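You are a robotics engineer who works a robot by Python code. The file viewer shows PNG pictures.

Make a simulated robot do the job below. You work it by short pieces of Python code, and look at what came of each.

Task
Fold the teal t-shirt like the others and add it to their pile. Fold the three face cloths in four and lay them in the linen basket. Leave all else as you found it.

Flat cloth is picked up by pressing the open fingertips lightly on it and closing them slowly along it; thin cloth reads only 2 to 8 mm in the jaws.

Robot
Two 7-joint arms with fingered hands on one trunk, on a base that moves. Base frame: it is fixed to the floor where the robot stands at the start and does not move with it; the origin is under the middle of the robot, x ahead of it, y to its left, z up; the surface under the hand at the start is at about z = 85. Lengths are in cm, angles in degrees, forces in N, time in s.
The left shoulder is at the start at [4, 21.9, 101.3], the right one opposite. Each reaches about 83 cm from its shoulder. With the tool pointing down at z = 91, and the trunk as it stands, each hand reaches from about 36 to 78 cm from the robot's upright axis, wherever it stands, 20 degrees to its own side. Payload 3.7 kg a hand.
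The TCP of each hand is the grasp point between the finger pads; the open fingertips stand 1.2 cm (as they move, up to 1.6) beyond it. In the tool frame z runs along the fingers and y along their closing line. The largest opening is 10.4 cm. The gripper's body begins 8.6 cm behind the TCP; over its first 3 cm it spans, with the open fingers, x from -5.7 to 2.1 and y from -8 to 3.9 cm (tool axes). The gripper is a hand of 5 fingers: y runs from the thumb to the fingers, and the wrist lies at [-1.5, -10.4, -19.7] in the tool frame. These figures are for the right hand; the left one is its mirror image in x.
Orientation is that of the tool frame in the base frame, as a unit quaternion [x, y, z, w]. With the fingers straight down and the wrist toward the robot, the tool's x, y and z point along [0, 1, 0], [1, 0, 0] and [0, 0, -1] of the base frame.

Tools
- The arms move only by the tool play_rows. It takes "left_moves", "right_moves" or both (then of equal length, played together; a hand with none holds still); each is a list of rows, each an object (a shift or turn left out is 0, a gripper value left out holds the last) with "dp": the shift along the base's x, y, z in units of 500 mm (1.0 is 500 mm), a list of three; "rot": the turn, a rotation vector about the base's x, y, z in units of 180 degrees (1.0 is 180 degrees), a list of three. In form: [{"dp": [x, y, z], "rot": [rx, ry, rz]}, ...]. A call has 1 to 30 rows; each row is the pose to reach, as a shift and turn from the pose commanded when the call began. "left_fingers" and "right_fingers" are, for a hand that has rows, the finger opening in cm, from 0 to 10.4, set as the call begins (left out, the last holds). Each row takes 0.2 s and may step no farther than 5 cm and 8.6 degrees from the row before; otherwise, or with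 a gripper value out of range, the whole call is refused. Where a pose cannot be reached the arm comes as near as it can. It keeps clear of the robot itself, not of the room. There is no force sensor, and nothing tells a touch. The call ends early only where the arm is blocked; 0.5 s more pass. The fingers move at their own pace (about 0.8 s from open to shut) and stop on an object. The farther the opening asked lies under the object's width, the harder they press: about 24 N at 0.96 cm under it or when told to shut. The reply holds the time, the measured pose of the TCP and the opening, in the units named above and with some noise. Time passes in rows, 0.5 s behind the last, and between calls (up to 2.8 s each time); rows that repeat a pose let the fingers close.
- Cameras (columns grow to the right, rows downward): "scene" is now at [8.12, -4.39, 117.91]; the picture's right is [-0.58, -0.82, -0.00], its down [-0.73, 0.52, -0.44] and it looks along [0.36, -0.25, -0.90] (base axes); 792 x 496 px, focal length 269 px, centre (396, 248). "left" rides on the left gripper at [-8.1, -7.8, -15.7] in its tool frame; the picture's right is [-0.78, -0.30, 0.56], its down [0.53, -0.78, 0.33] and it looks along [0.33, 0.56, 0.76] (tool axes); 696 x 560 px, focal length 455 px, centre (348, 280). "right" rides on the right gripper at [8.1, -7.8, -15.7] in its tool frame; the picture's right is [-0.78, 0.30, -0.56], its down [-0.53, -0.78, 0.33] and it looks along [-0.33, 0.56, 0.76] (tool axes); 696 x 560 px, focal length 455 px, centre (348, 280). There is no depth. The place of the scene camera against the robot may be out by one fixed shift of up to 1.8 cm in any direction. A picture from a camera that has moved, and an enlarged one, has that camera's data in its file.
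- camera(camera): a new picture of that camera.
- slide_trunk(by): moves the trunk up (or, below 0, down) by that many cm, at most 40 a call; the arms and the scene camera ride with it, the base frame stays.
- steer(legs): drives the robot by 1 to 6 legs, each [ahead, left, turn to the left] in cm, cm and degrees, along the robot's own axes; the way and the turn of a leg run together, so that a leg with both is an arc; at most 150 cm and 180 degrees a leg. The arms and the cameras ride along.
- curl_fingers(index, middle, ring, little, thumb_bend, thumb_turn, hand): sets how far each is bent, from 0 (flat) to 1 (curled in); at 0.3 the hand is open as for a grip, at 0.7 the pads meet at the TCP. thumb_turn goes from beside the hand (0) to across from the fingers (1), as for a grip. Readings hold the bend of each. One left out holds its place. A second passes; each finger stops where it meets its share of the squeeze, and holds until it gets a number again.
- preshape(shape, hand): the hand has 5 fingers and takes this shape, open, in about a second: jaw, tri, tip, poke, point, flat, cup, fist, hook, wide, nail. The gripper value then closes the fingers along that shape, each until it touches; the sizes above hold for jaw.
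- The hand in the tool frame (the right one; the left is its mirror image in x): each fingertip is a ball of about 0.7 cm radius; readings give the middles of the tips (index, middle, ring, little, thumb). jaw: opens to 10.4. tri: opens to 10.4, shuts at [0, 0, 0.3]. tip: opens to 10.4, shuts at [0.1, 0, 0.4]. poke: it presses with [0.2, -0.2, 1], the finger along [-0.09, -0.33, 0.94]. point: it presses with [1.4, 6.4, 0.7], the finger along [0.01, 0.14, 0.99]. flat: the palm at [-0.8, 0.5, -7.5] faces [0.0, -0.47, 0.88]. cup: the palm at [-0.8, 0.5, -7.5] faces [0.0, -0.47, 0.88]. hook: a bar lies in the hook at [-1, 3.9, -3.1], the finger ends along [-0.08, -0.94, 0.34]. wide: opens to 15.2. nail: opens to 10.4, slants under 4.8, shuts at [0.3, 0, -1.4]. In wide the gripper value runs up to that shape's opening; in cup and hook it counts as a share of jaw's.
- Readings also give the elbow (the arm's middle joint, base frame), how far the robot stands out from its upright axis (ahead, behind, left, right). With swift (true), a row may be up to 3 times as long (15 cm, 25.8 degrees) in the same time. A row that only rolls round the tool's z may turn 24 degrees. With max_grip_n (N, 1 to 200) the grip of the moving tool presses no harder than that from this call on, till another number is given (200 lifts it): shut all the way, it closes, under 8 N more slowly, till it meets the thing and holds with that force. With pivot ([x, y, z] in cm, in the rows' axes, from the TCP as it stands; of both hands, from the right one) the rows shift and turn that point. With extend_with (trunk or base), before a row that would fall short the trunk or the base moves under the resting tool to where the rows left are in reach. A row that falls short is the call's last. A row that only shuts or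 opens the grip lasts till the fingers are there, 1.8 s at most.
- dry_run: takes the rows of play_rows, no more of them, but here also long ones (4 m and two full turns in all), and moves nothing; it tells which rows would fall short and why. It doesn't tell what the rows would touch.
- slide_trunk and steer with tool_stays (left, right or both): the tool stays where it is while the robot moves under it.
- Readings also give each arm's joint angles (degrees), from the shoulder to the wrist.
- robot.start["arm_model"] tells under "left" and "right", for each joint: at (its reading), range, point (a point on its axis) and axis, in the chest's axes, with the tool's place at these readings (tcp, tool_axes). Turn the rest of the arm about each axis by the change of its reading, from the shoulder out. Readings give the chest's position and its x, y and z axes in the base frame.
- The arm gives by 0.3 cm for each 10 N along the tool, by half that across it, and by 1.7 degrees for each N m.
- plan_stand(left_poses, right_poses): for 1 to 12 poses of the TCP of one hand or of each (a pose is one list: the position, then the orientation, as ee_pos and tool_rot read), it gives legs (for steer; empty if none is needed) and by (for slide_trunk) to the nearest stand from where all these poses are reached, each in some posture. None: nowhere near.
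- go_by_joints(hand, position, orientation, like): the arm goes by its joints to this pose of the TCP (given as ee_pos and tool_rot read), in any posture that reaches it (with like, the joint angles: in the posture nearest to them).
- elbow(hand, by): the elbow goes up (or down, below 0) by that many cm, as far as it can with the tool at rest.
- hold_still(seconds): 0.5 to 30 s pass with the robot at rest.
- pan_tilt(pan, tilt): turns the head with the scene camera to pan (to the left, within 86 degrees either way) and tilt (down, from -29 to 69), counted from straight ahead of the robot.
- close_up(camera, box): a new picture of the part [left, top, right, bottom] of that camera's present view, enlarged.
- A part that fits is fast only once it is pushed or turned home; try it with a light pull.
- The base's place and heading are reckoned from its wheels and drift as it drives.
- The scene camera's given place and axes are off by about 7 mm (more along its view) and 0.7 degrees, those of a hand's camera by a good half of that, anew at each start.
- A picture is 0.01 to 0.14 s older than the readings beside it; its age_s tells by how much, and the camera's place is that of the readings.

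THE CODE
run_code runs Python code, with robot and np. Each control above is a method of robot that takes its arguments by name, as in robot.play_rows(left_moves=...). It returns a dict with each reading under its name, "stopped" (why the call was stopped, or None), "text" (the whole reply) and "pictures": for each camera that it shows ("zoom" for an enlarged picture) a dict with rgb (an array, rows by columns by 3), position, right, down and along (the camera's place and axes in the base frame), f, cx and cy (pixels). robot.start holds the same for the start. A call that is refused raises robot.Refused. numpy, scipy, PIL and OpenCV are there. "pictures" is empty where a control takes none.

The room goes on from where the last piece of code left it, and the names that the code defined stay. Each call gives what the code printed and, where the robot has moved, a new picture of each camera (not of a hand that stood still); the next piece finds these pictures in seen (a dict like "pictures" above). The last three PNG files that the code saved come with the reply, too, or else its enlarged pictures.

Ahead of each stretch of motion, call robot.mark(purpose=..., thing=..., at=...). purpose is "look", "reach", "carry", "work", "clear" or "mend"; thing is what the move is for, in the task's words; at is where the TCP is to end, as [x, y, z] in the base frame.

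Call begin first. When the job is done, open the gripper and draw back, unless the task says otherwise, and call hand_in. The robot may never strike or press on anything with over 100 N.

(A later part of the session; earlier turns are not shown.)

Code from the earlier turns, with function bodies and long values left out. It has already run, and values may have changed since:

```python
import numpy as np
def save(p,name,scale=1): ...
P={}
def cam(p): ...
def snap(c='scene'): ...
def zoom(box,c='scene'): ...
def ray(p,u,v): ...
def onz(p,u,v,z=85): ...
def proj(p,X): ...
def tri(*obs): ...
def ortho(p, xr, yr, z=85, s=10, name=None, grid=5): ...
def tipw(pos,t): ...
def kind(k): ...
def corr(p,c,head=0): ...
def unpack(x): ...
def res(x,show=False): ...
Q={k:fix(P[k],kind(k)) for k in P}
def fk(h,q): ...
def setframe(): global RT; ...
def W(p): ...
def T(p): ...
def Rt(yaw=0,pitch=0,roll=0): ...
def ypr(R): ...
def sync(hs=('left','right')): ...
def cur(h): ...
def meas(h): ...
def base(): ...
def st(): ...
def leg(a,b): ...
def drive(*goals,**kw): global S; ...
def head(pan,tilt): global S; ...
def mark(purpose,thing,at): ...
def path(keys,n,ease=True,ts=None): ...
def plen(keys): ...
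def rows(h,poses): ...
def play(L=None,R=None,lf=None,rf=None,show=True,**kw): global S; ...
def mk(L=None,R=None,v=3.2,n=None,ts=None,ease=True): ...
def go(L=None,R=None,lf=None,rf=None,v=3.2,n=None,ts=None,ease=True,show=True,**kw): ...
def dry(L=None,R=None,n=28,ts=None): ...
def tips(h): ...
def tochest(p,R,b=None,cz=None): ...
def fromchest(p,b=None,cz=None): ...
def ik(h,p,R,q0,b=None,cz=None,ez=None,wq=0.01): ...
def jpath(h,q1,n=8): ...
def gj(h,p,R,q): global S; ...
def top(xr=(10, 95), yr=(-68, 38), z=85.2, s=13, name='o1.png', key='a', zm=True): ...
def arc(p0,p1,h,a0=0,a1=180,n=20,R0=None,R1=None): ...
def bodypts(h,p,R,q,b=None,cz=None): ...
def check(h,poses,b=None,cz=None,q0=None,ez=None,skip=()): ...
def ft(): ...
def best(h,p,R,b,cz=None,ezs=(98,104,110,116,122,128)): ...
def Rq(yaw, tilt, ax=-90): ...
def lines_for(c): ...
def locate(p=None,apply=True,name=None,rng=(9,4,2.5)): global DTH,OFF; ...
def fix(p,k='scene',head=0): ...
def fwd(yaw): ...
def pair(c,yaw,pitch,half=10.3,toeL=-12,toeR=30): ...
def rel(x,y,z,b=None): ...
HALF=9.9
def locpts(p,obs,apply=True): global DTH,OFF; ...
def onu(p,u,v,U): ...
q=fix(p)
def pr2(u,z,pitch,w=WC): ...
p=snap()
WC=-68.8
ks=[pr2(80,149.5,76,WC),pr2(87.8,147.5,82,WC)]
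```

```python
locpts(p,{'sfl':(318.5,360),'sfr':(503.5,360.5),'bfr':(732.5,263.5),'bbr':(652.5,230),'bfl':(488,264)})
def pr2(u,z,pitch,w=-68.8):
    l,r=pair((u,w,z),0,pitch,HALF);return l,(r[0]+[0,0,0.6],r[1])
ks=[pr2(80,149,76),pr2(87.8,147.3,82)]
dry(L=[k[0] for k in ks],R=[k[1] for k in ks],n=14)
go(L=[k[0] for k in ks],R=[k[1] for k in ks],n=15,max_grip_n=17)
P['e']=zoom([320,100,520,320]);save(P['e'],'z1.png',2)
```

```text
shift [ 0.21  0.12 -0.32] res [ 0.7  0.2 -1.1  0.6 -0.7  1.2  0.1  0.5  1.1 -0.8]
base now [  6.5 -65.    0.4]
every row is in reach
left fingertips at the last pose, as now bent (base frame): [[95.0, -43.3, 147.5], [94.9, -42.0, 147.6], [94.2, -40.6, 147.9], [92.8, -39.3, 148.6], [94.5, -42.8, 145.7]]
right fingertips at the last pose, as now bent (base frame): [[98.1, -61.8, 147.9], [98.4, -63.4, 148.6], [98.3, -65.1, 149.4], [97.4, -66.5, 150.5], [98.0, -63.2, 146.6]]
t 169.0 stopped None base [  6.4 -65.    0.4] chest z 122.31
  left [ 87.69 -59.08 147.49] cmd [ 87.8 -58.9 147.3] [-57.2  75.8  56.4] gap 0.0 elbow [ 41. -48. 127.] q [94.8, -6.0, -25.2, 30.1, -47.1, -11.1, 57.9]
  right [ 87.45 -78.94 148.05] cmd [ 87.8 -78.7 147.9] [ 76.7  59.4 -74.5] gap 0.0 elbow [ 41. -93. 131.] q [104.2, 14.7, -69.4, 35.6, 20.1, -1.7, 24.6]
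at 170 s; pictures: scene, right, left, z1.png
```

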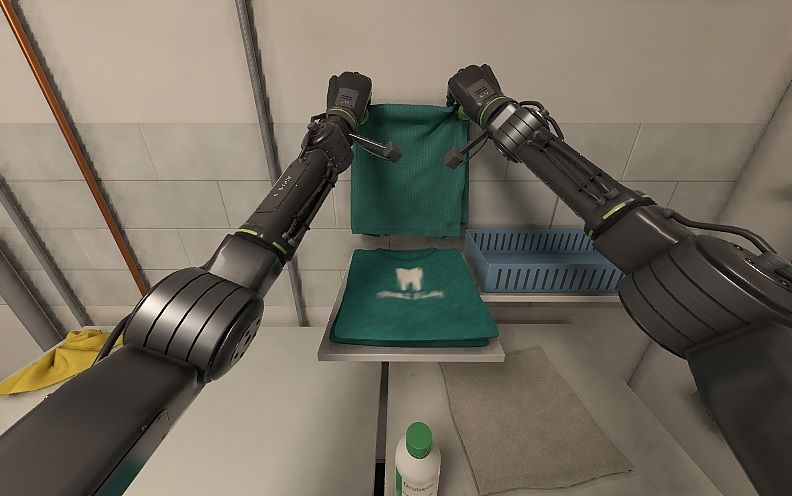

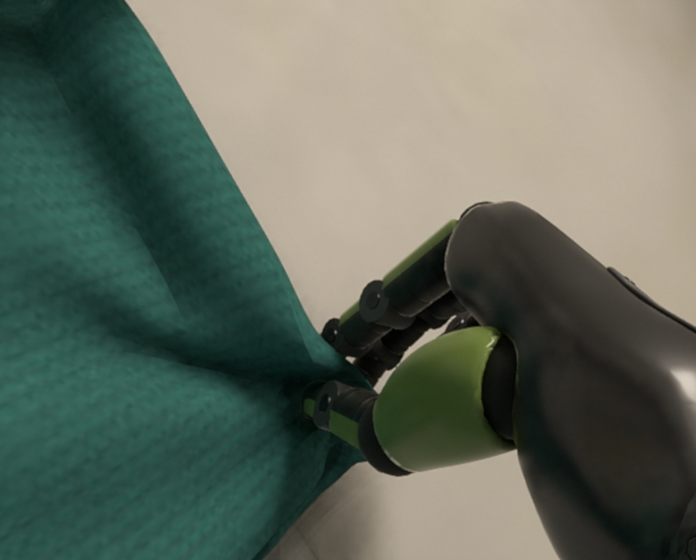

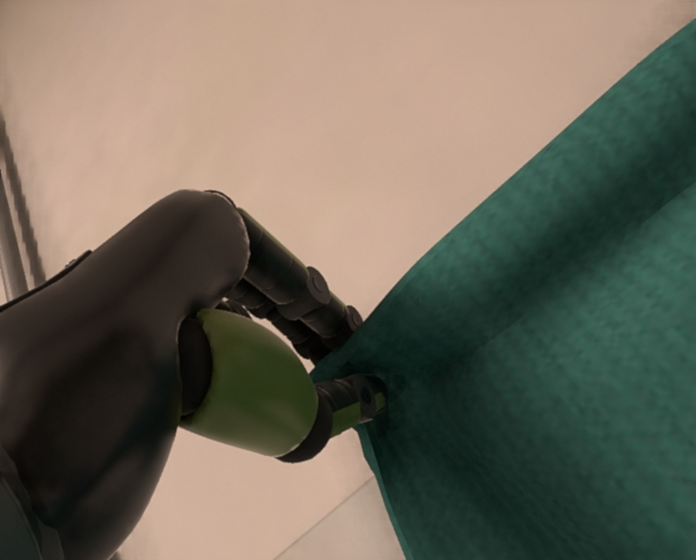

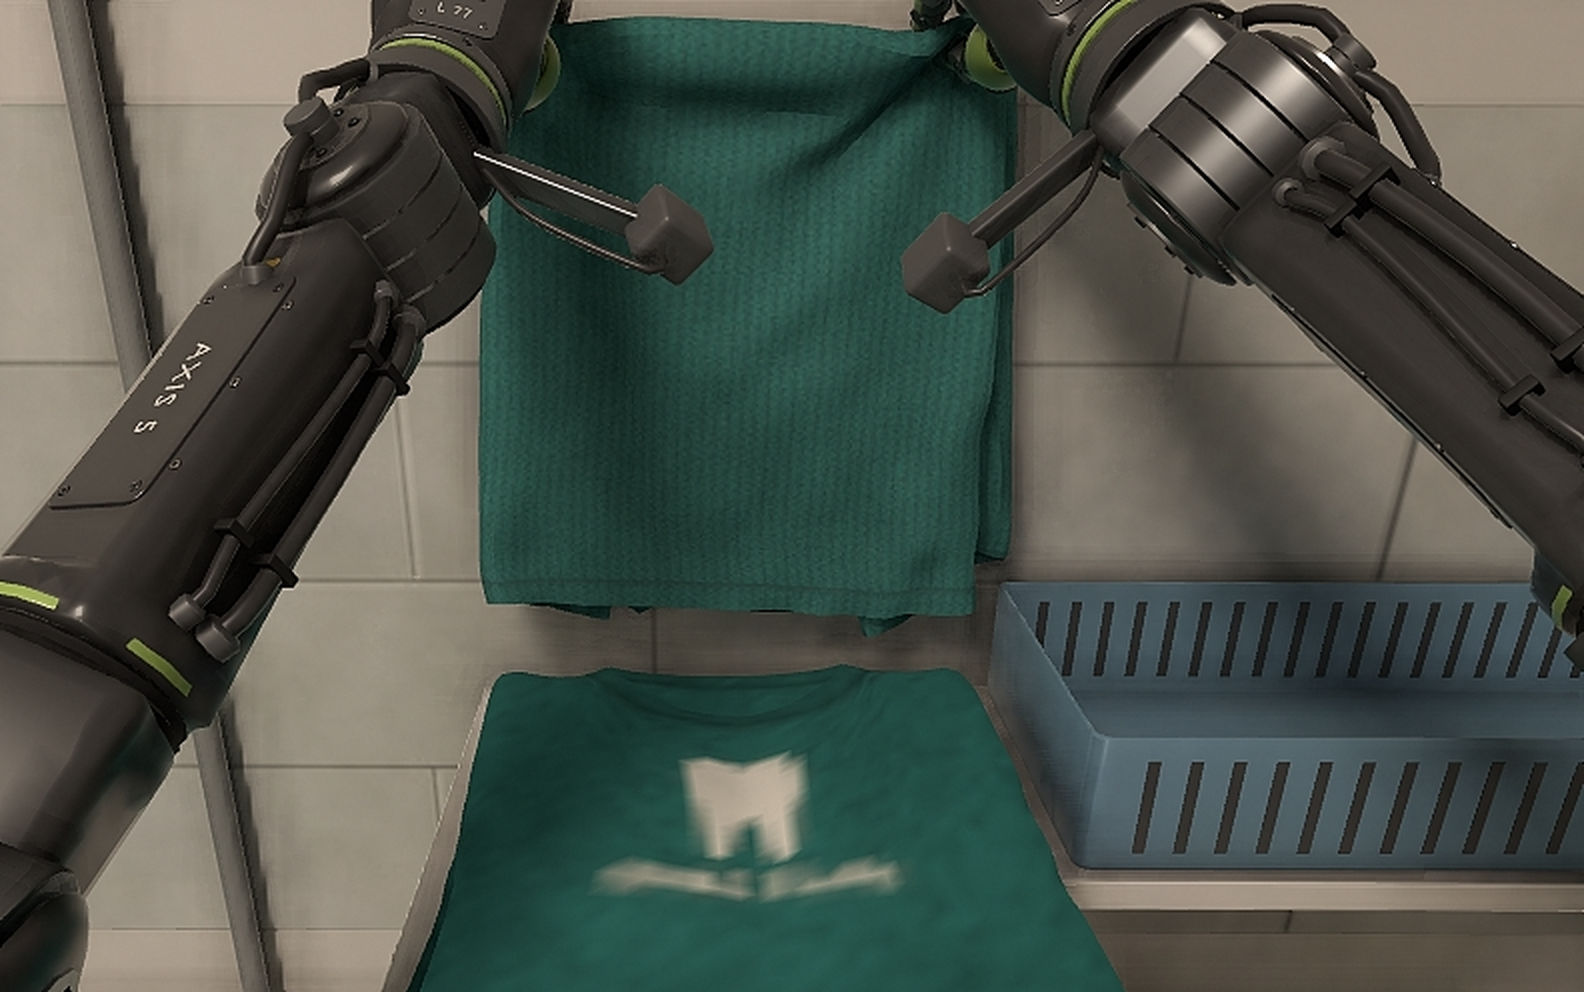

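```python
ks=[pr2(87.8,144.0,82,-68.5),pr2(85.6,142.0,80,-68.5),pr2(82.3,139.0,78,-68.5),pr2(76,132.8,73,-68.5)]
dry(L=[k[0] for k in ks],R=[k[1] for k in ks],n=16)
go(L=[k[0] for k in ks],R=[k[1] for k in ks],n=16)
P['e']=zoom([320,140,520,365]);save(P['e'],'z1.png',2)
```

```text
every row is in reach
left fingertips at the last pose, as now bent (base frame): [[83.3, -45.3, 132.9], [83.2, -43.6, 133.1], [82.6, -42.1, 133.4], [81.3, -40.9, 134.2], [82.6, -44.6, 131.2]]
right fingertips at the last pose, as now bent (base frame): [[86.1, -63.1, 133.1], [86.8, -65.0, 134.0], [86.8, -66.7, 134.9], [86.1, -68.0, 136.1], [86.0, -64.7, 131.9]]
t 173.4 stopped None base [  6.4 -65.    0.4] chest z 122.38
  left [ 75.6  -58.69 132.9 ] cmd [ 76.  -58.6 132.8] [-36.1  69.5  34.5] gap 0.0 elbow [ 40. -35. 112.] q [68.7, 17.0, -45.6, 92.5, -17.9, -48.0, 46.3]
  right [ 75.59 -78.44 133.4 ] cmd [ 76.  -78.4 133.4] [ 63.2  56.4 -58.9] gap 0.0 elbow [  37. -104.  116.] q [74.6, 34.8, -50.2, 94.9, 6.3, -34.9, 28.1]
at 174 s; pictures: scene, right, left, z1.png
```

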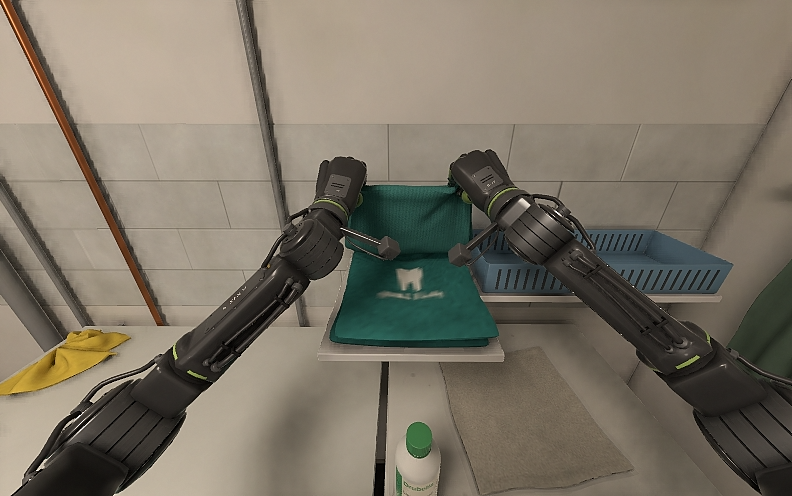

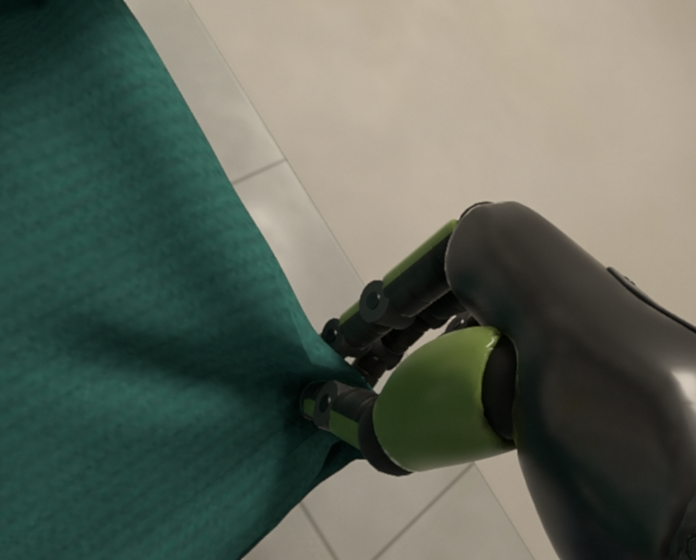

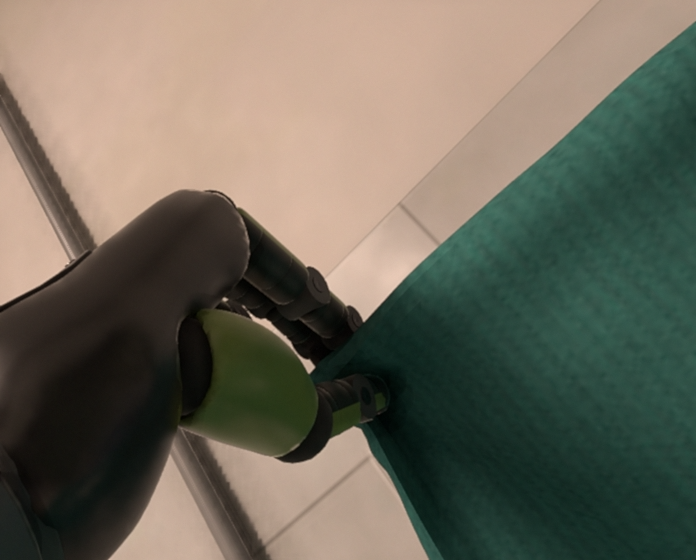

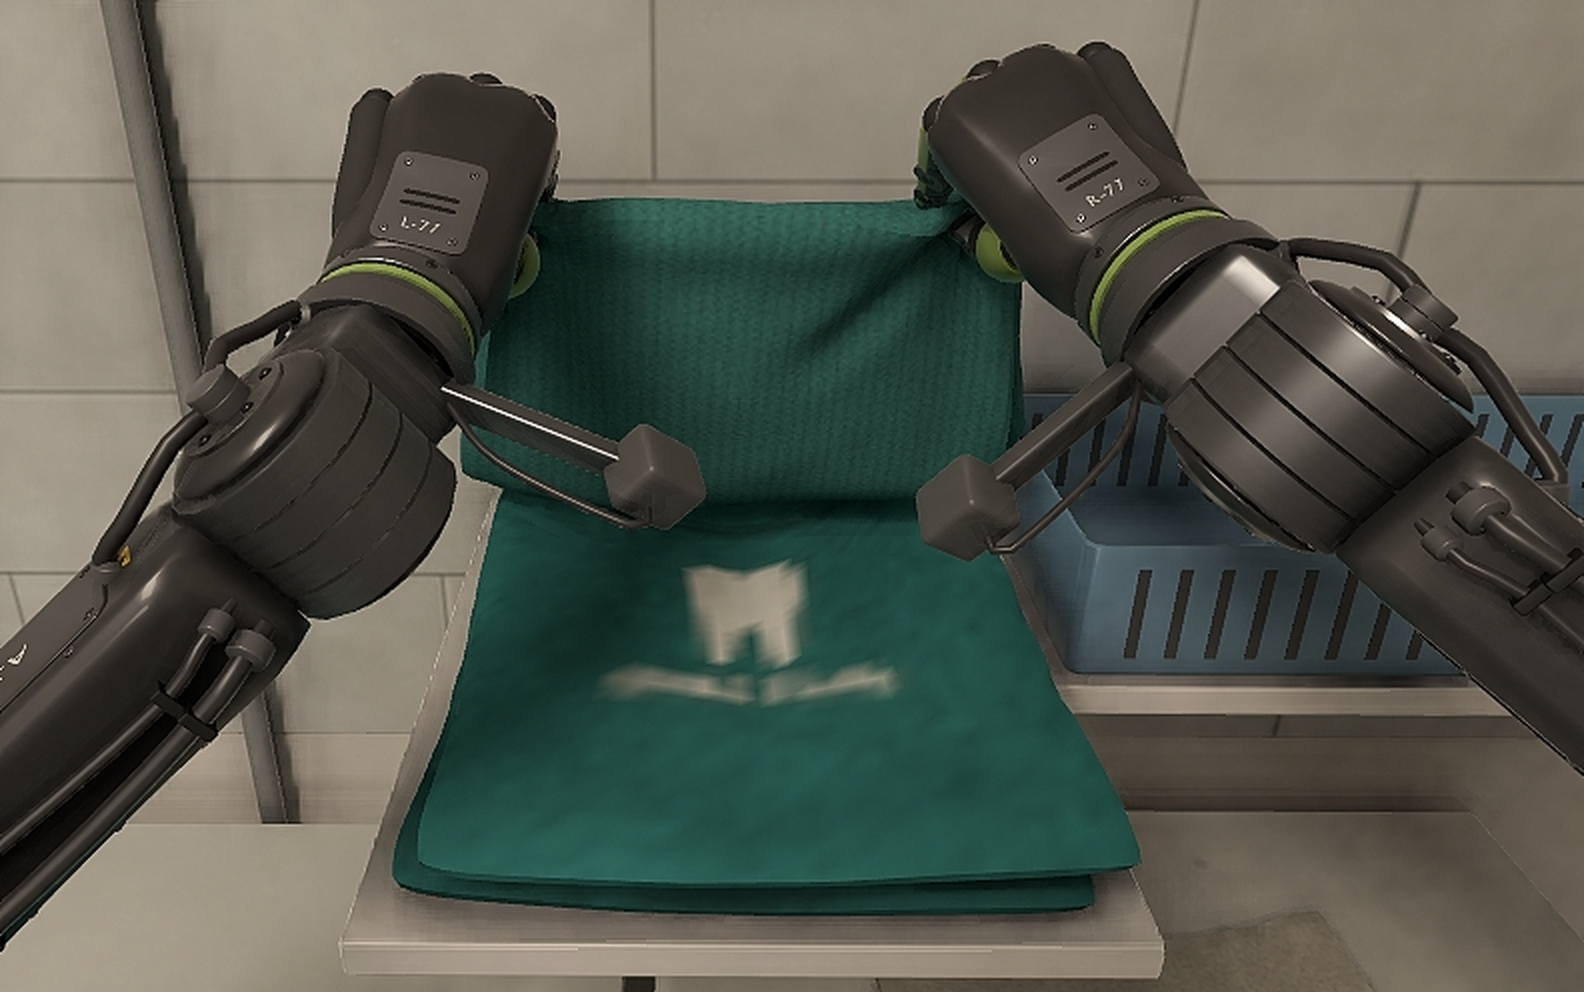

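```python
def pr2(u,z,pitch,w=-68.8,dz=0.3):
    l,r=pair((u,w,z),0,pitch,HALF);return l,(r[0]+[0,0,dz],r[1])
ks=[pr2(68,124.8,64,-68.8),pr2(61.5,119.0,54,-69.0)]
check('left',[k[0] for k in ks]);check('right',[k[1] for k in ks])
dry(L=[k[0] for k in ks],R=[k[1] for k in ks],n=13)
go(L=[k[0] for k in ks],R=[k[1] for k in ks],n=13)
P['e']=zoom([320,190,520,375]);save(P['e'],'z1.png',2)
```

```text
left [ 68.  -58.9 124.8] [-25.9  61.5  23.1] q [59, 21, -48, 111, -14, -64, 44] err 0.0 lim 33 el [37, -33, 108] (np.float64(8.1), 'cam', 'pile')
left [ 61.5 -59.1 119. ] [-19.9  52.3  16. ] q [53, 23, -50, 125, -10, -78, 43] err 0.0 lim 19 el [35, -32, 106] (np.float64(5.8), 'thumbbase', 'pile')
right [ 68.  -78.7 125.1] [ 52.8  51.1 -45.7] q [65, 44, -50, 115, 8, -47, 33] err 0.0 lim 29 el [33, -108, 113] (np.float64(7.4), 'cam', 'pile')
right [ 61.5 -78.9 119.3] [ 44.5  44.5 -34.5] q [60, 51, -51, 129, 13, -58, 37] err 0.0 lim 15 el [30, -110, 113] (np.float64(6.4), 'thumbbase', 'pile')
every row is in reach
left fingertips at the last pose, as now bent (base frame): [[69.1, -48.1, 119.0], [69.1, -46.4, 119.1], [68.5, -44.9, 119.5], [67.6, -43.6, 120.6], [67.9, -47.5, 117.6]]
right fingertips at the last pose, as now bent (base frame): [[71.7, -65.9, 118.9], [72.7, -67.8, 119.7], [73.0, -69.4, 120.6], [72.7, -70.7, 122.0], [71.3, -67.5, 117.9]]
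t 177.0 stopped None base [  6.4 -65.    0.4] chest z 122.25
  left [ 61.18 -59.17 119.13] cmd [ 61.5 -59.1 119. ] [-20.   52.6  16. ] gap 0.0 elbow [ 35. -32. 105.] q [53.2, 23.1, -49.5, 126.5, -10.7, -79.7, 42.9]
  right [ 61.21 -79.01 119.3 ] cmd [ 61.5 -78.9 119.3] [ 44.2  44.6 -34.2] gap 0.0 elbow [  29. -110.  112.] q [60.0, 50.7, -50.2, 130.0, 13.8, -59.1, 36.7]
at 177 s; pictures: scene, right, left, z1.png
```

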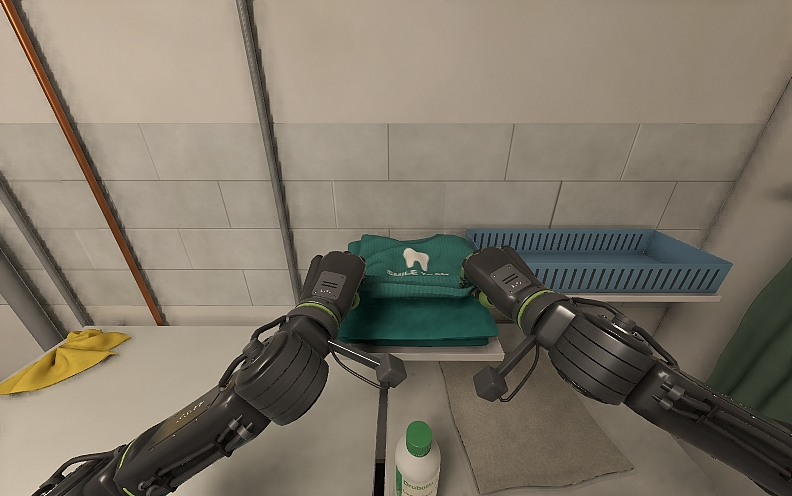

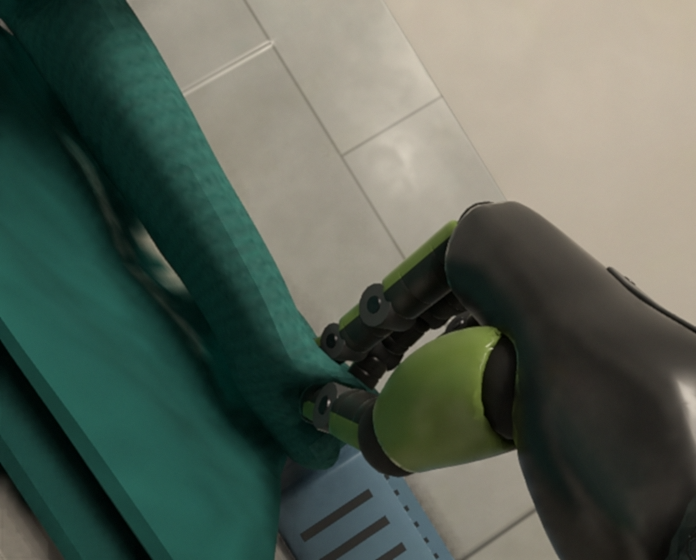

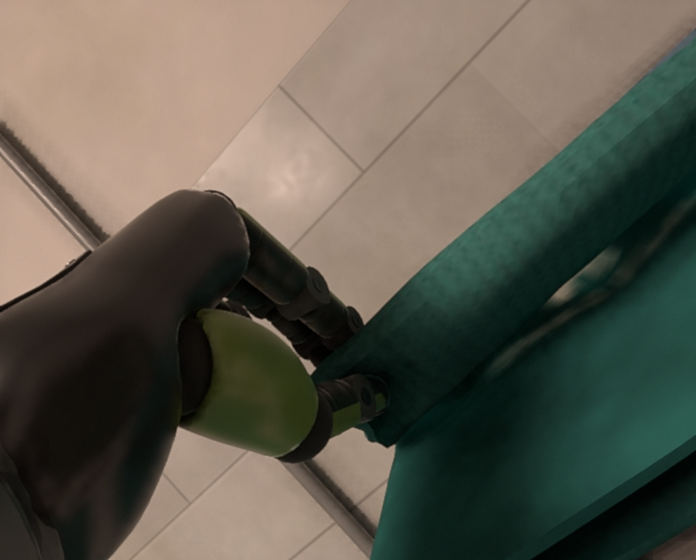

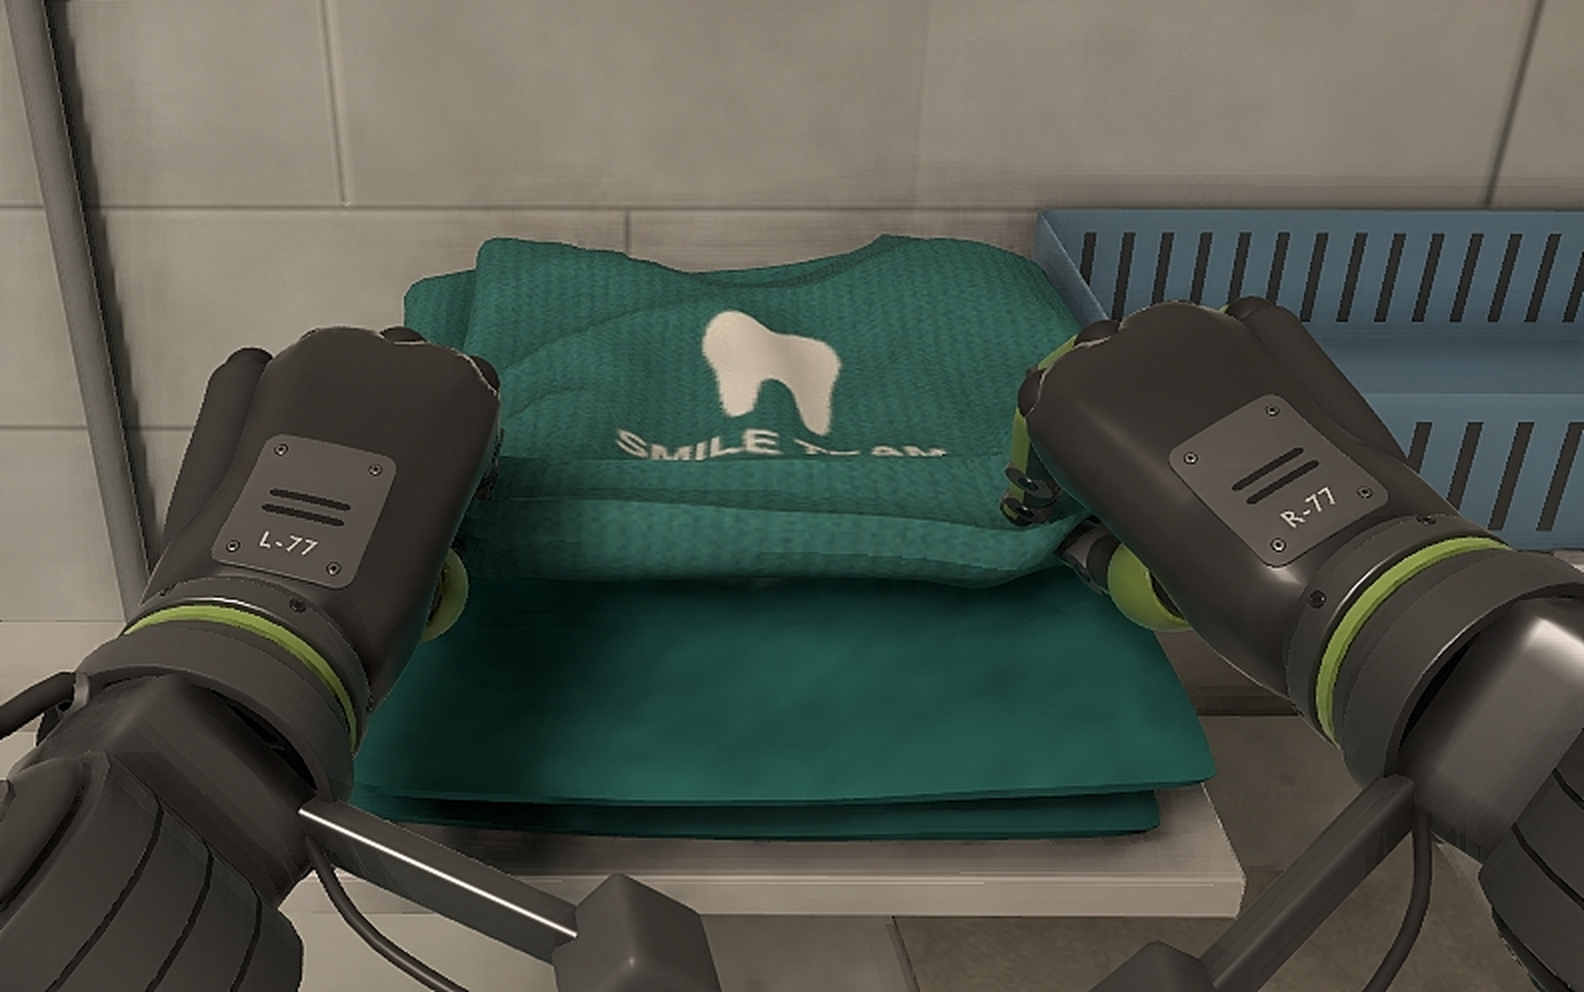

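```python
ks=[pr2(58.8,117.2,52,-69.0,0.1),pr2(57.2,116.3,52,-69.0,0.1)]
check('left',[k[0] for k in ks]);check('right',[k[1] for k in ks])
dry(L=[k[0] for k in ks],R=[k[1] for k in ks],n=6)
go(L=[k[0] for k in ks],R=[k[1] for k in ks],n=6)
P['e']=zoom([320,200,520,375]);save(P['e'],'z1.png',2)
```

```text
left [ 58.8 -59.1 117.2] [-19.   50.4  14.9] q [51, 23, -51, 130, -11, -83, 43] err 0.0 lim 14 el [34, -32, 104] (np.float64(6.3), 'thumbbase', 'pile')
left [ 57.2 -59.1 116.3] [-19.   50.4  14.9] q [49, 24, -52, 133, -14, -85, 44] err 0.0 lim 11 el [33, -32, 104] (np.float64(7.1), 'thumbbase', 'pile')
right [ 58.8 -78.9 117.3] [ 43.2  43.  -32.6] q [57, 53, -51, 134, 12, -61, 39] err 0.0 lim 10 el [29, -111, 112] (np.float64(6.5), 'thumbbase', 'pile')
right [ 57.2 -78.9 116.4] [ 43.2  43.  -32.6] q [55, 54, -51, 137, 10, -62, 40] err 0.0 lim 7 el [28, -112, 112] (np.float64(5.9), 'elbow', 'rack')
every row is in reach
left fingertips at the last pose, as now bent (base frame): [[64.8, -48.8, 116.2], [64.8, -47.1, 116.4], [64.2, -45.6, 116.8], [63.4, -44.2, 117.9], [63.5, -48.2, 114.8]]
right fingertips at the last pose, as now bent (base frame): [[67.4, -66.7, 115.9], [68.3, -68.5, 116.8], [68.8, -70.1, 117.6], [68.6, -71.3, 119.1], [67.0, -68.4, 115.0]]
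t 178.8 stopped None base [  6.4 -65.    0.4] chest z 122.26
  left [ 56.91 -59.18 116.45] cmd [ 57.2 -59.1 116.3] [-19.2  50.9  15. ] gap 0.0 elbow [ 33. -32. 103.] q [48.3, 23.7, -51.5, 134.2, -14.1, -85.3, 43.0]
  right [ 56.9  -79.04 116.69] cmd [ 57.2 -78.9 116.4] [ 43.2  43.5 -32.5] gap 0.0 elbow [  28. -112.  112.] q [54.3, 54.0, -49.8, 138.6, 10.4, -62.8, 40.1]
at 179 s; pictures: scene, right, left, z1.png
```

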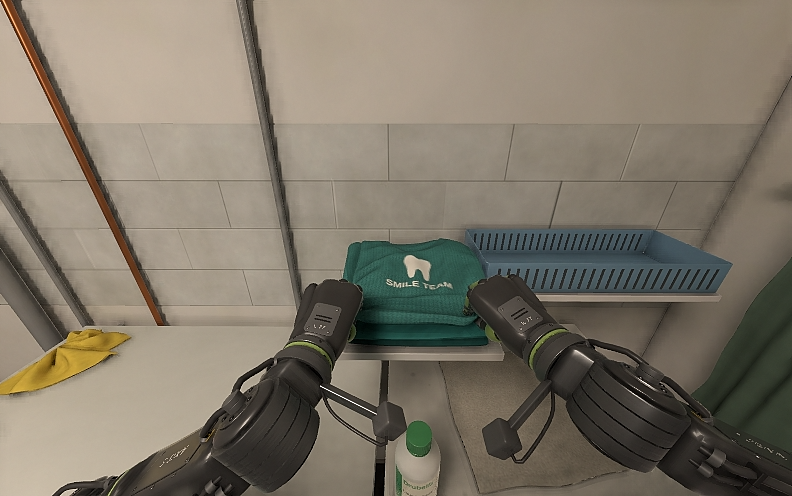

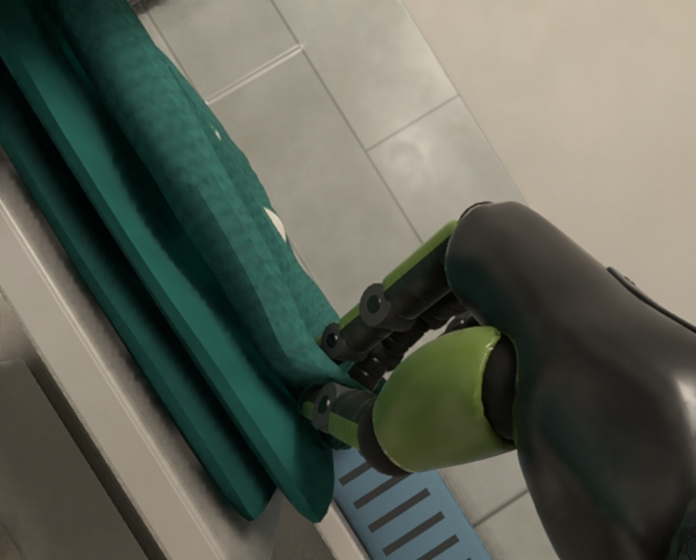

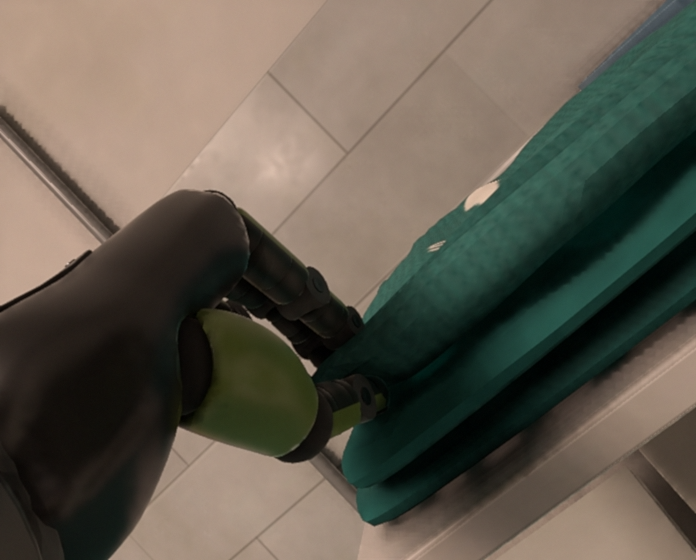

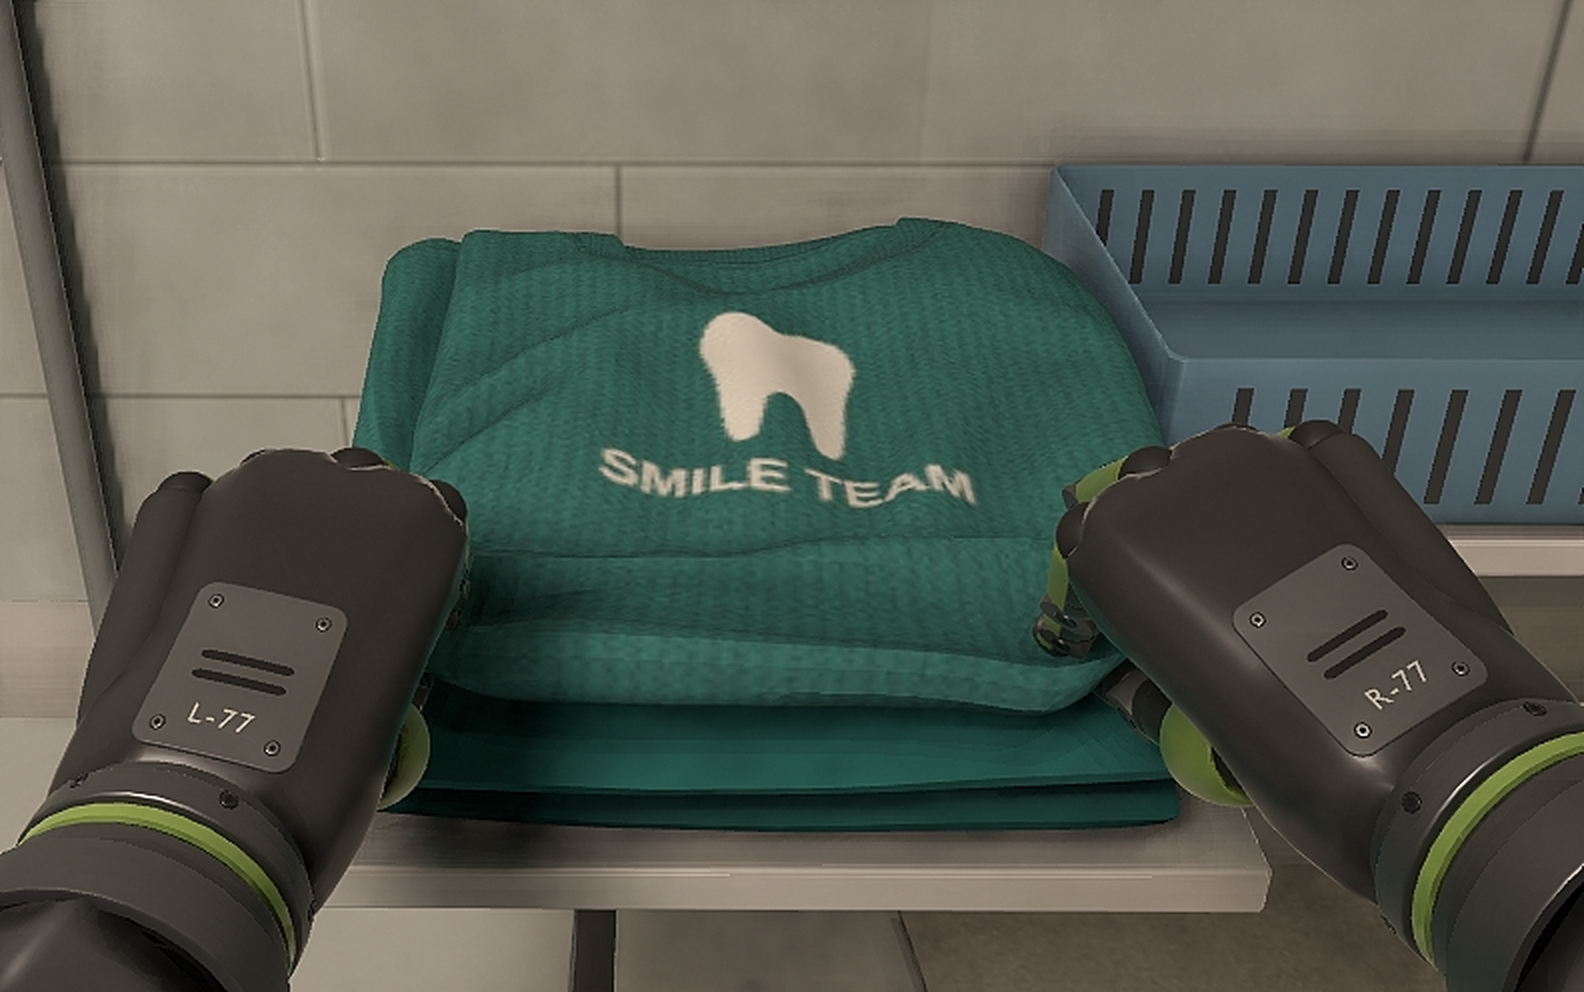

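```python
ks=[pr2(56.6,116.3,52,-68.8,0.1)]
mark('clear','folded teal t-shirt',[44,-68.8,116.5])
go(L=[k[0] for k in ks],R=[k[1] for k in ks],n=3,lf=2.6,rf=2.6,show=False)
drive((-8,-65,0.4))
P['e']=zoom([330,200,500,330]);Q['e']=fix(P['e']);save(P['e'],'z1.png',2)
ortho(Q['e'],(48,96),(-92,-46),z=115,s=20,name='o1.png');
```

```text
[[-14.43, 0.11, 0.11]]
t 182.5 stopped None base [ -7.7 -65.1   0.3] chest z 122.22
  left [ 42.17 -58.64 116.47] cmd [ 42.17 -58.64 116.47] [-19.1  50.8  15. ] gap 2.58 elbow [ 19. -31. 104.] q [47.7, 24.3, -51.3, 135.8, -14.1, -86.3, 42.7]
  right [ 42.21 -78.38 116.71] cmd [ 42.21 -78.38 116.71] [ 43.5  43.3 -32.6] gap 2.58 elbow [  14. -111.  112.] q [55.1, 53.7, -51.0, 139.7, 9.9, -64.3, 40.8]
at 182 s; pictures: scene, right, left, z1.png, o1.png
```

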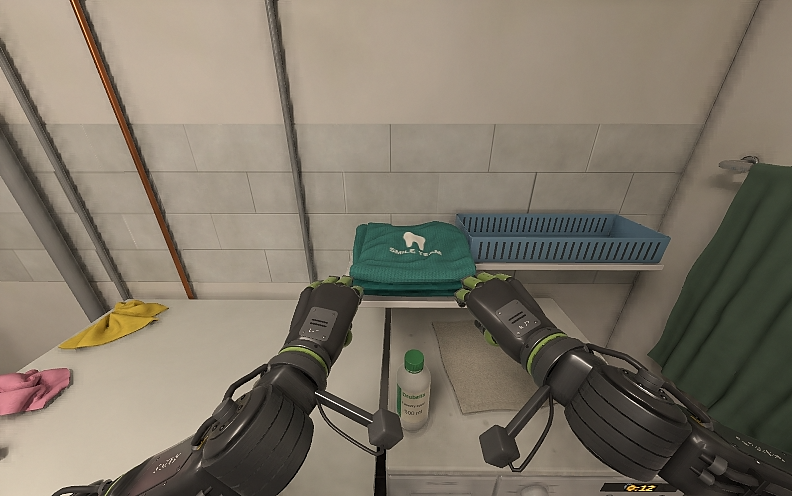

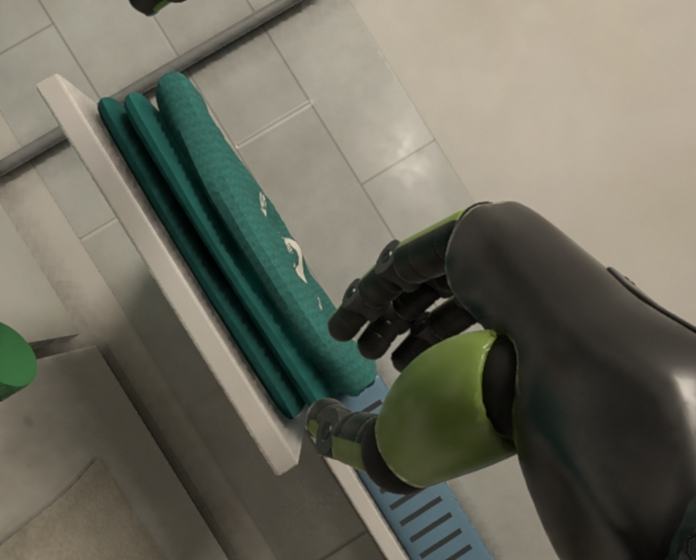

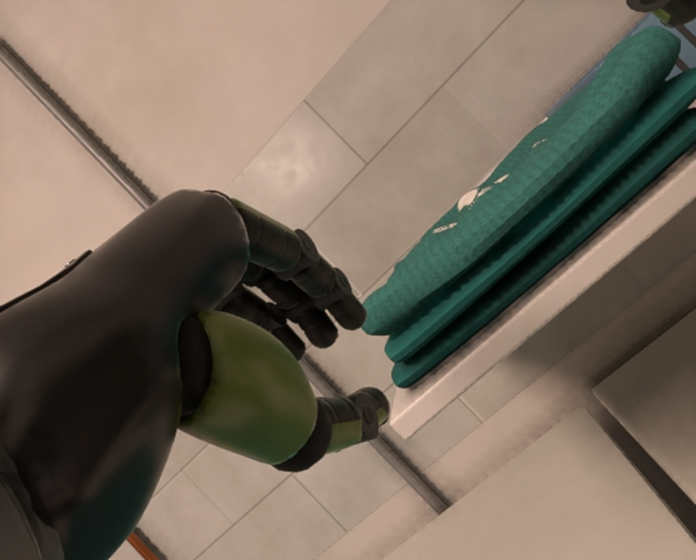

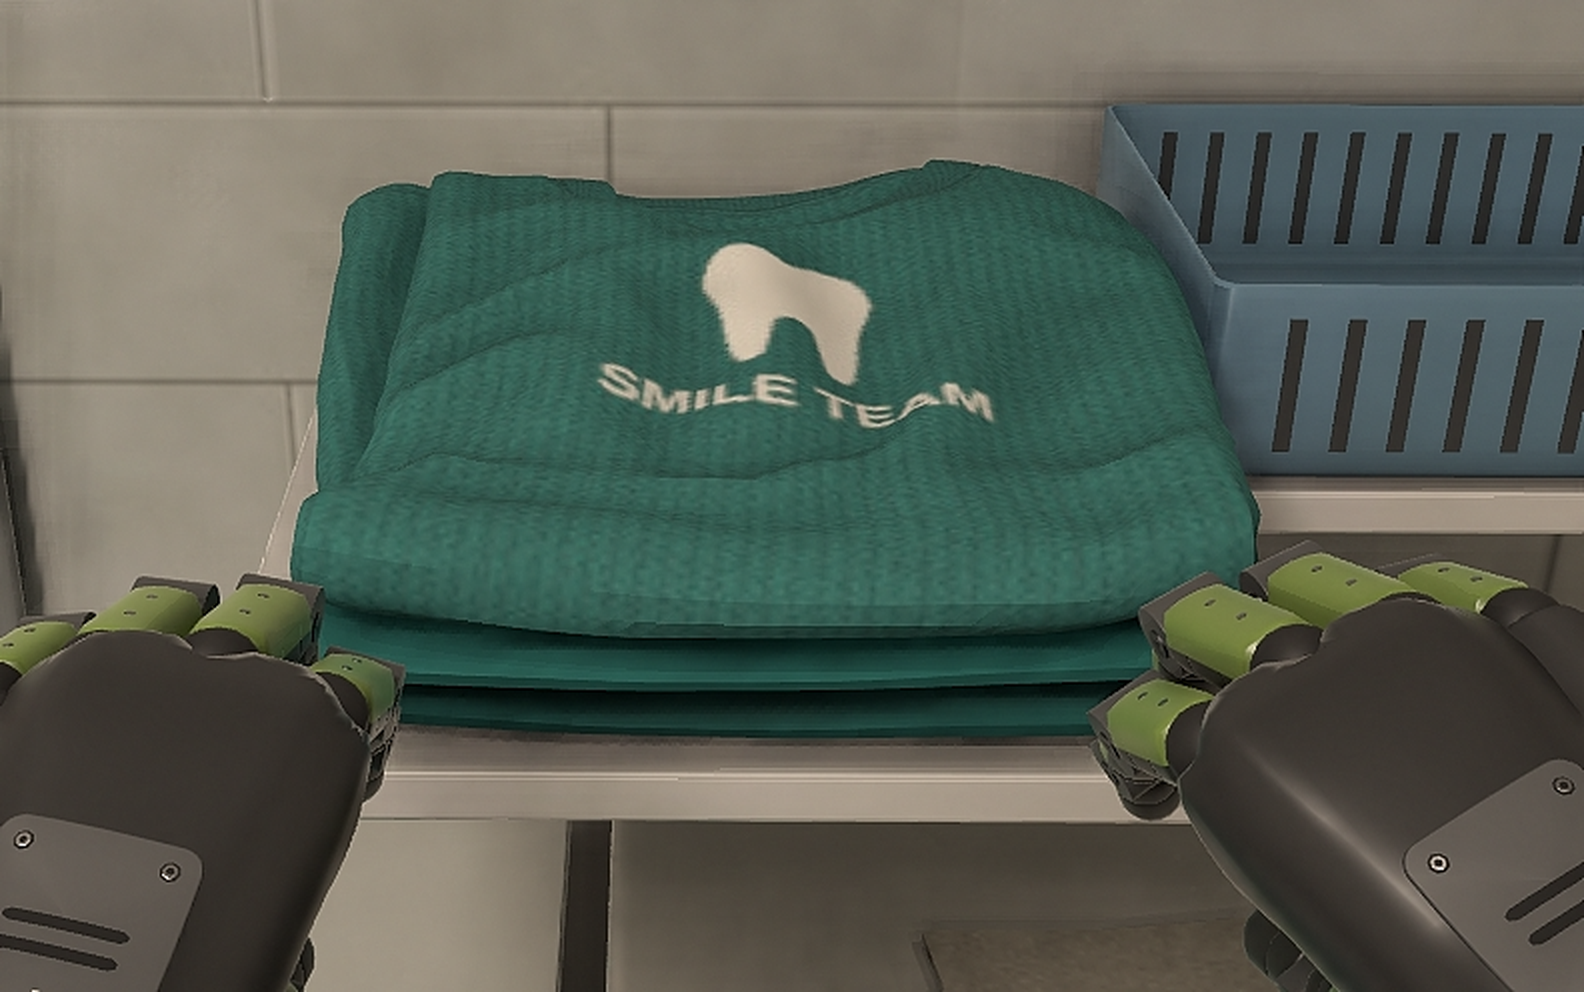

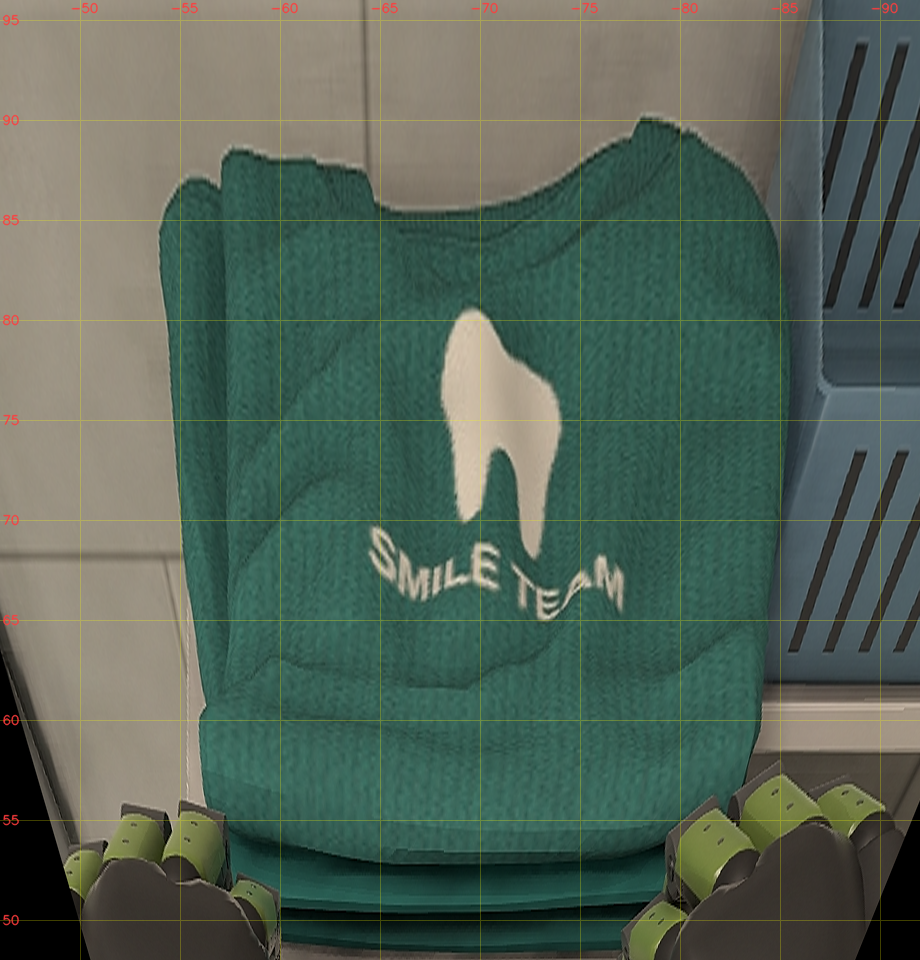

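```python
mark('reach','white face cloth',[30,18,92])
go(L=[((42,-40,108),Rt(0,20))],R=[((42,-90,112),Rt(0,20))],lf=4,rf=4,v=3.6)
drive((-12,0,0))
head(-38,25)
P['e']=zoom([330,190,500,300]);save(P['e'],'z1.png',2);Q['e']=fix(P['e'])
```

```text
t 184.9 stopped None base [ -7.7 -65.1   0.3] chest z 122.21
  left [ 42.09 -40.03 107.84] cmd [ 42. -40. 108.] [-0.1 20.  -0.2] gap 3.85 elbow [ 11. -20. 106.] q [36.2, 48.9, -22.1, 130.5, 31.6, -86.6, 42.6]
  right [ 41.94 -89.96 111.96] cmd [ 42. -90. 112.] [ 0.1 20.  -0.1] gap 3.95 elbow [  11. -114.  114.] q [56.4, 61.5, -39.7, 130.3, 42.3, -82.9, 53.9]
[[-4.13, 65.11, -0.29]]
t 189.0 stopped None base [-12.4  -0.2   0.5] chest z 122.19
  left [ 37.12  24.95 107.78] cmd [ 37.12  24.95 107.78] [ 0.3 19.9 -0. ] gap 3.85 elbow [  6.  45. 106.] q [36.4, 48.8, -22.2, 130.4, 31.6, -86.7, 42.6]
  right [ 37.46 -24.89 111.79] cmd [ 37.46 -24.89 111.79] [ 0.5 19.8 -0. ] gap 3.95 elbow [  6. -49. 115.] q [56.4, 61.5, -39.7, 130.3, 42.3, -82.9, 53.9]
at 190 s; pictures: scene, right, left, z1.png
```

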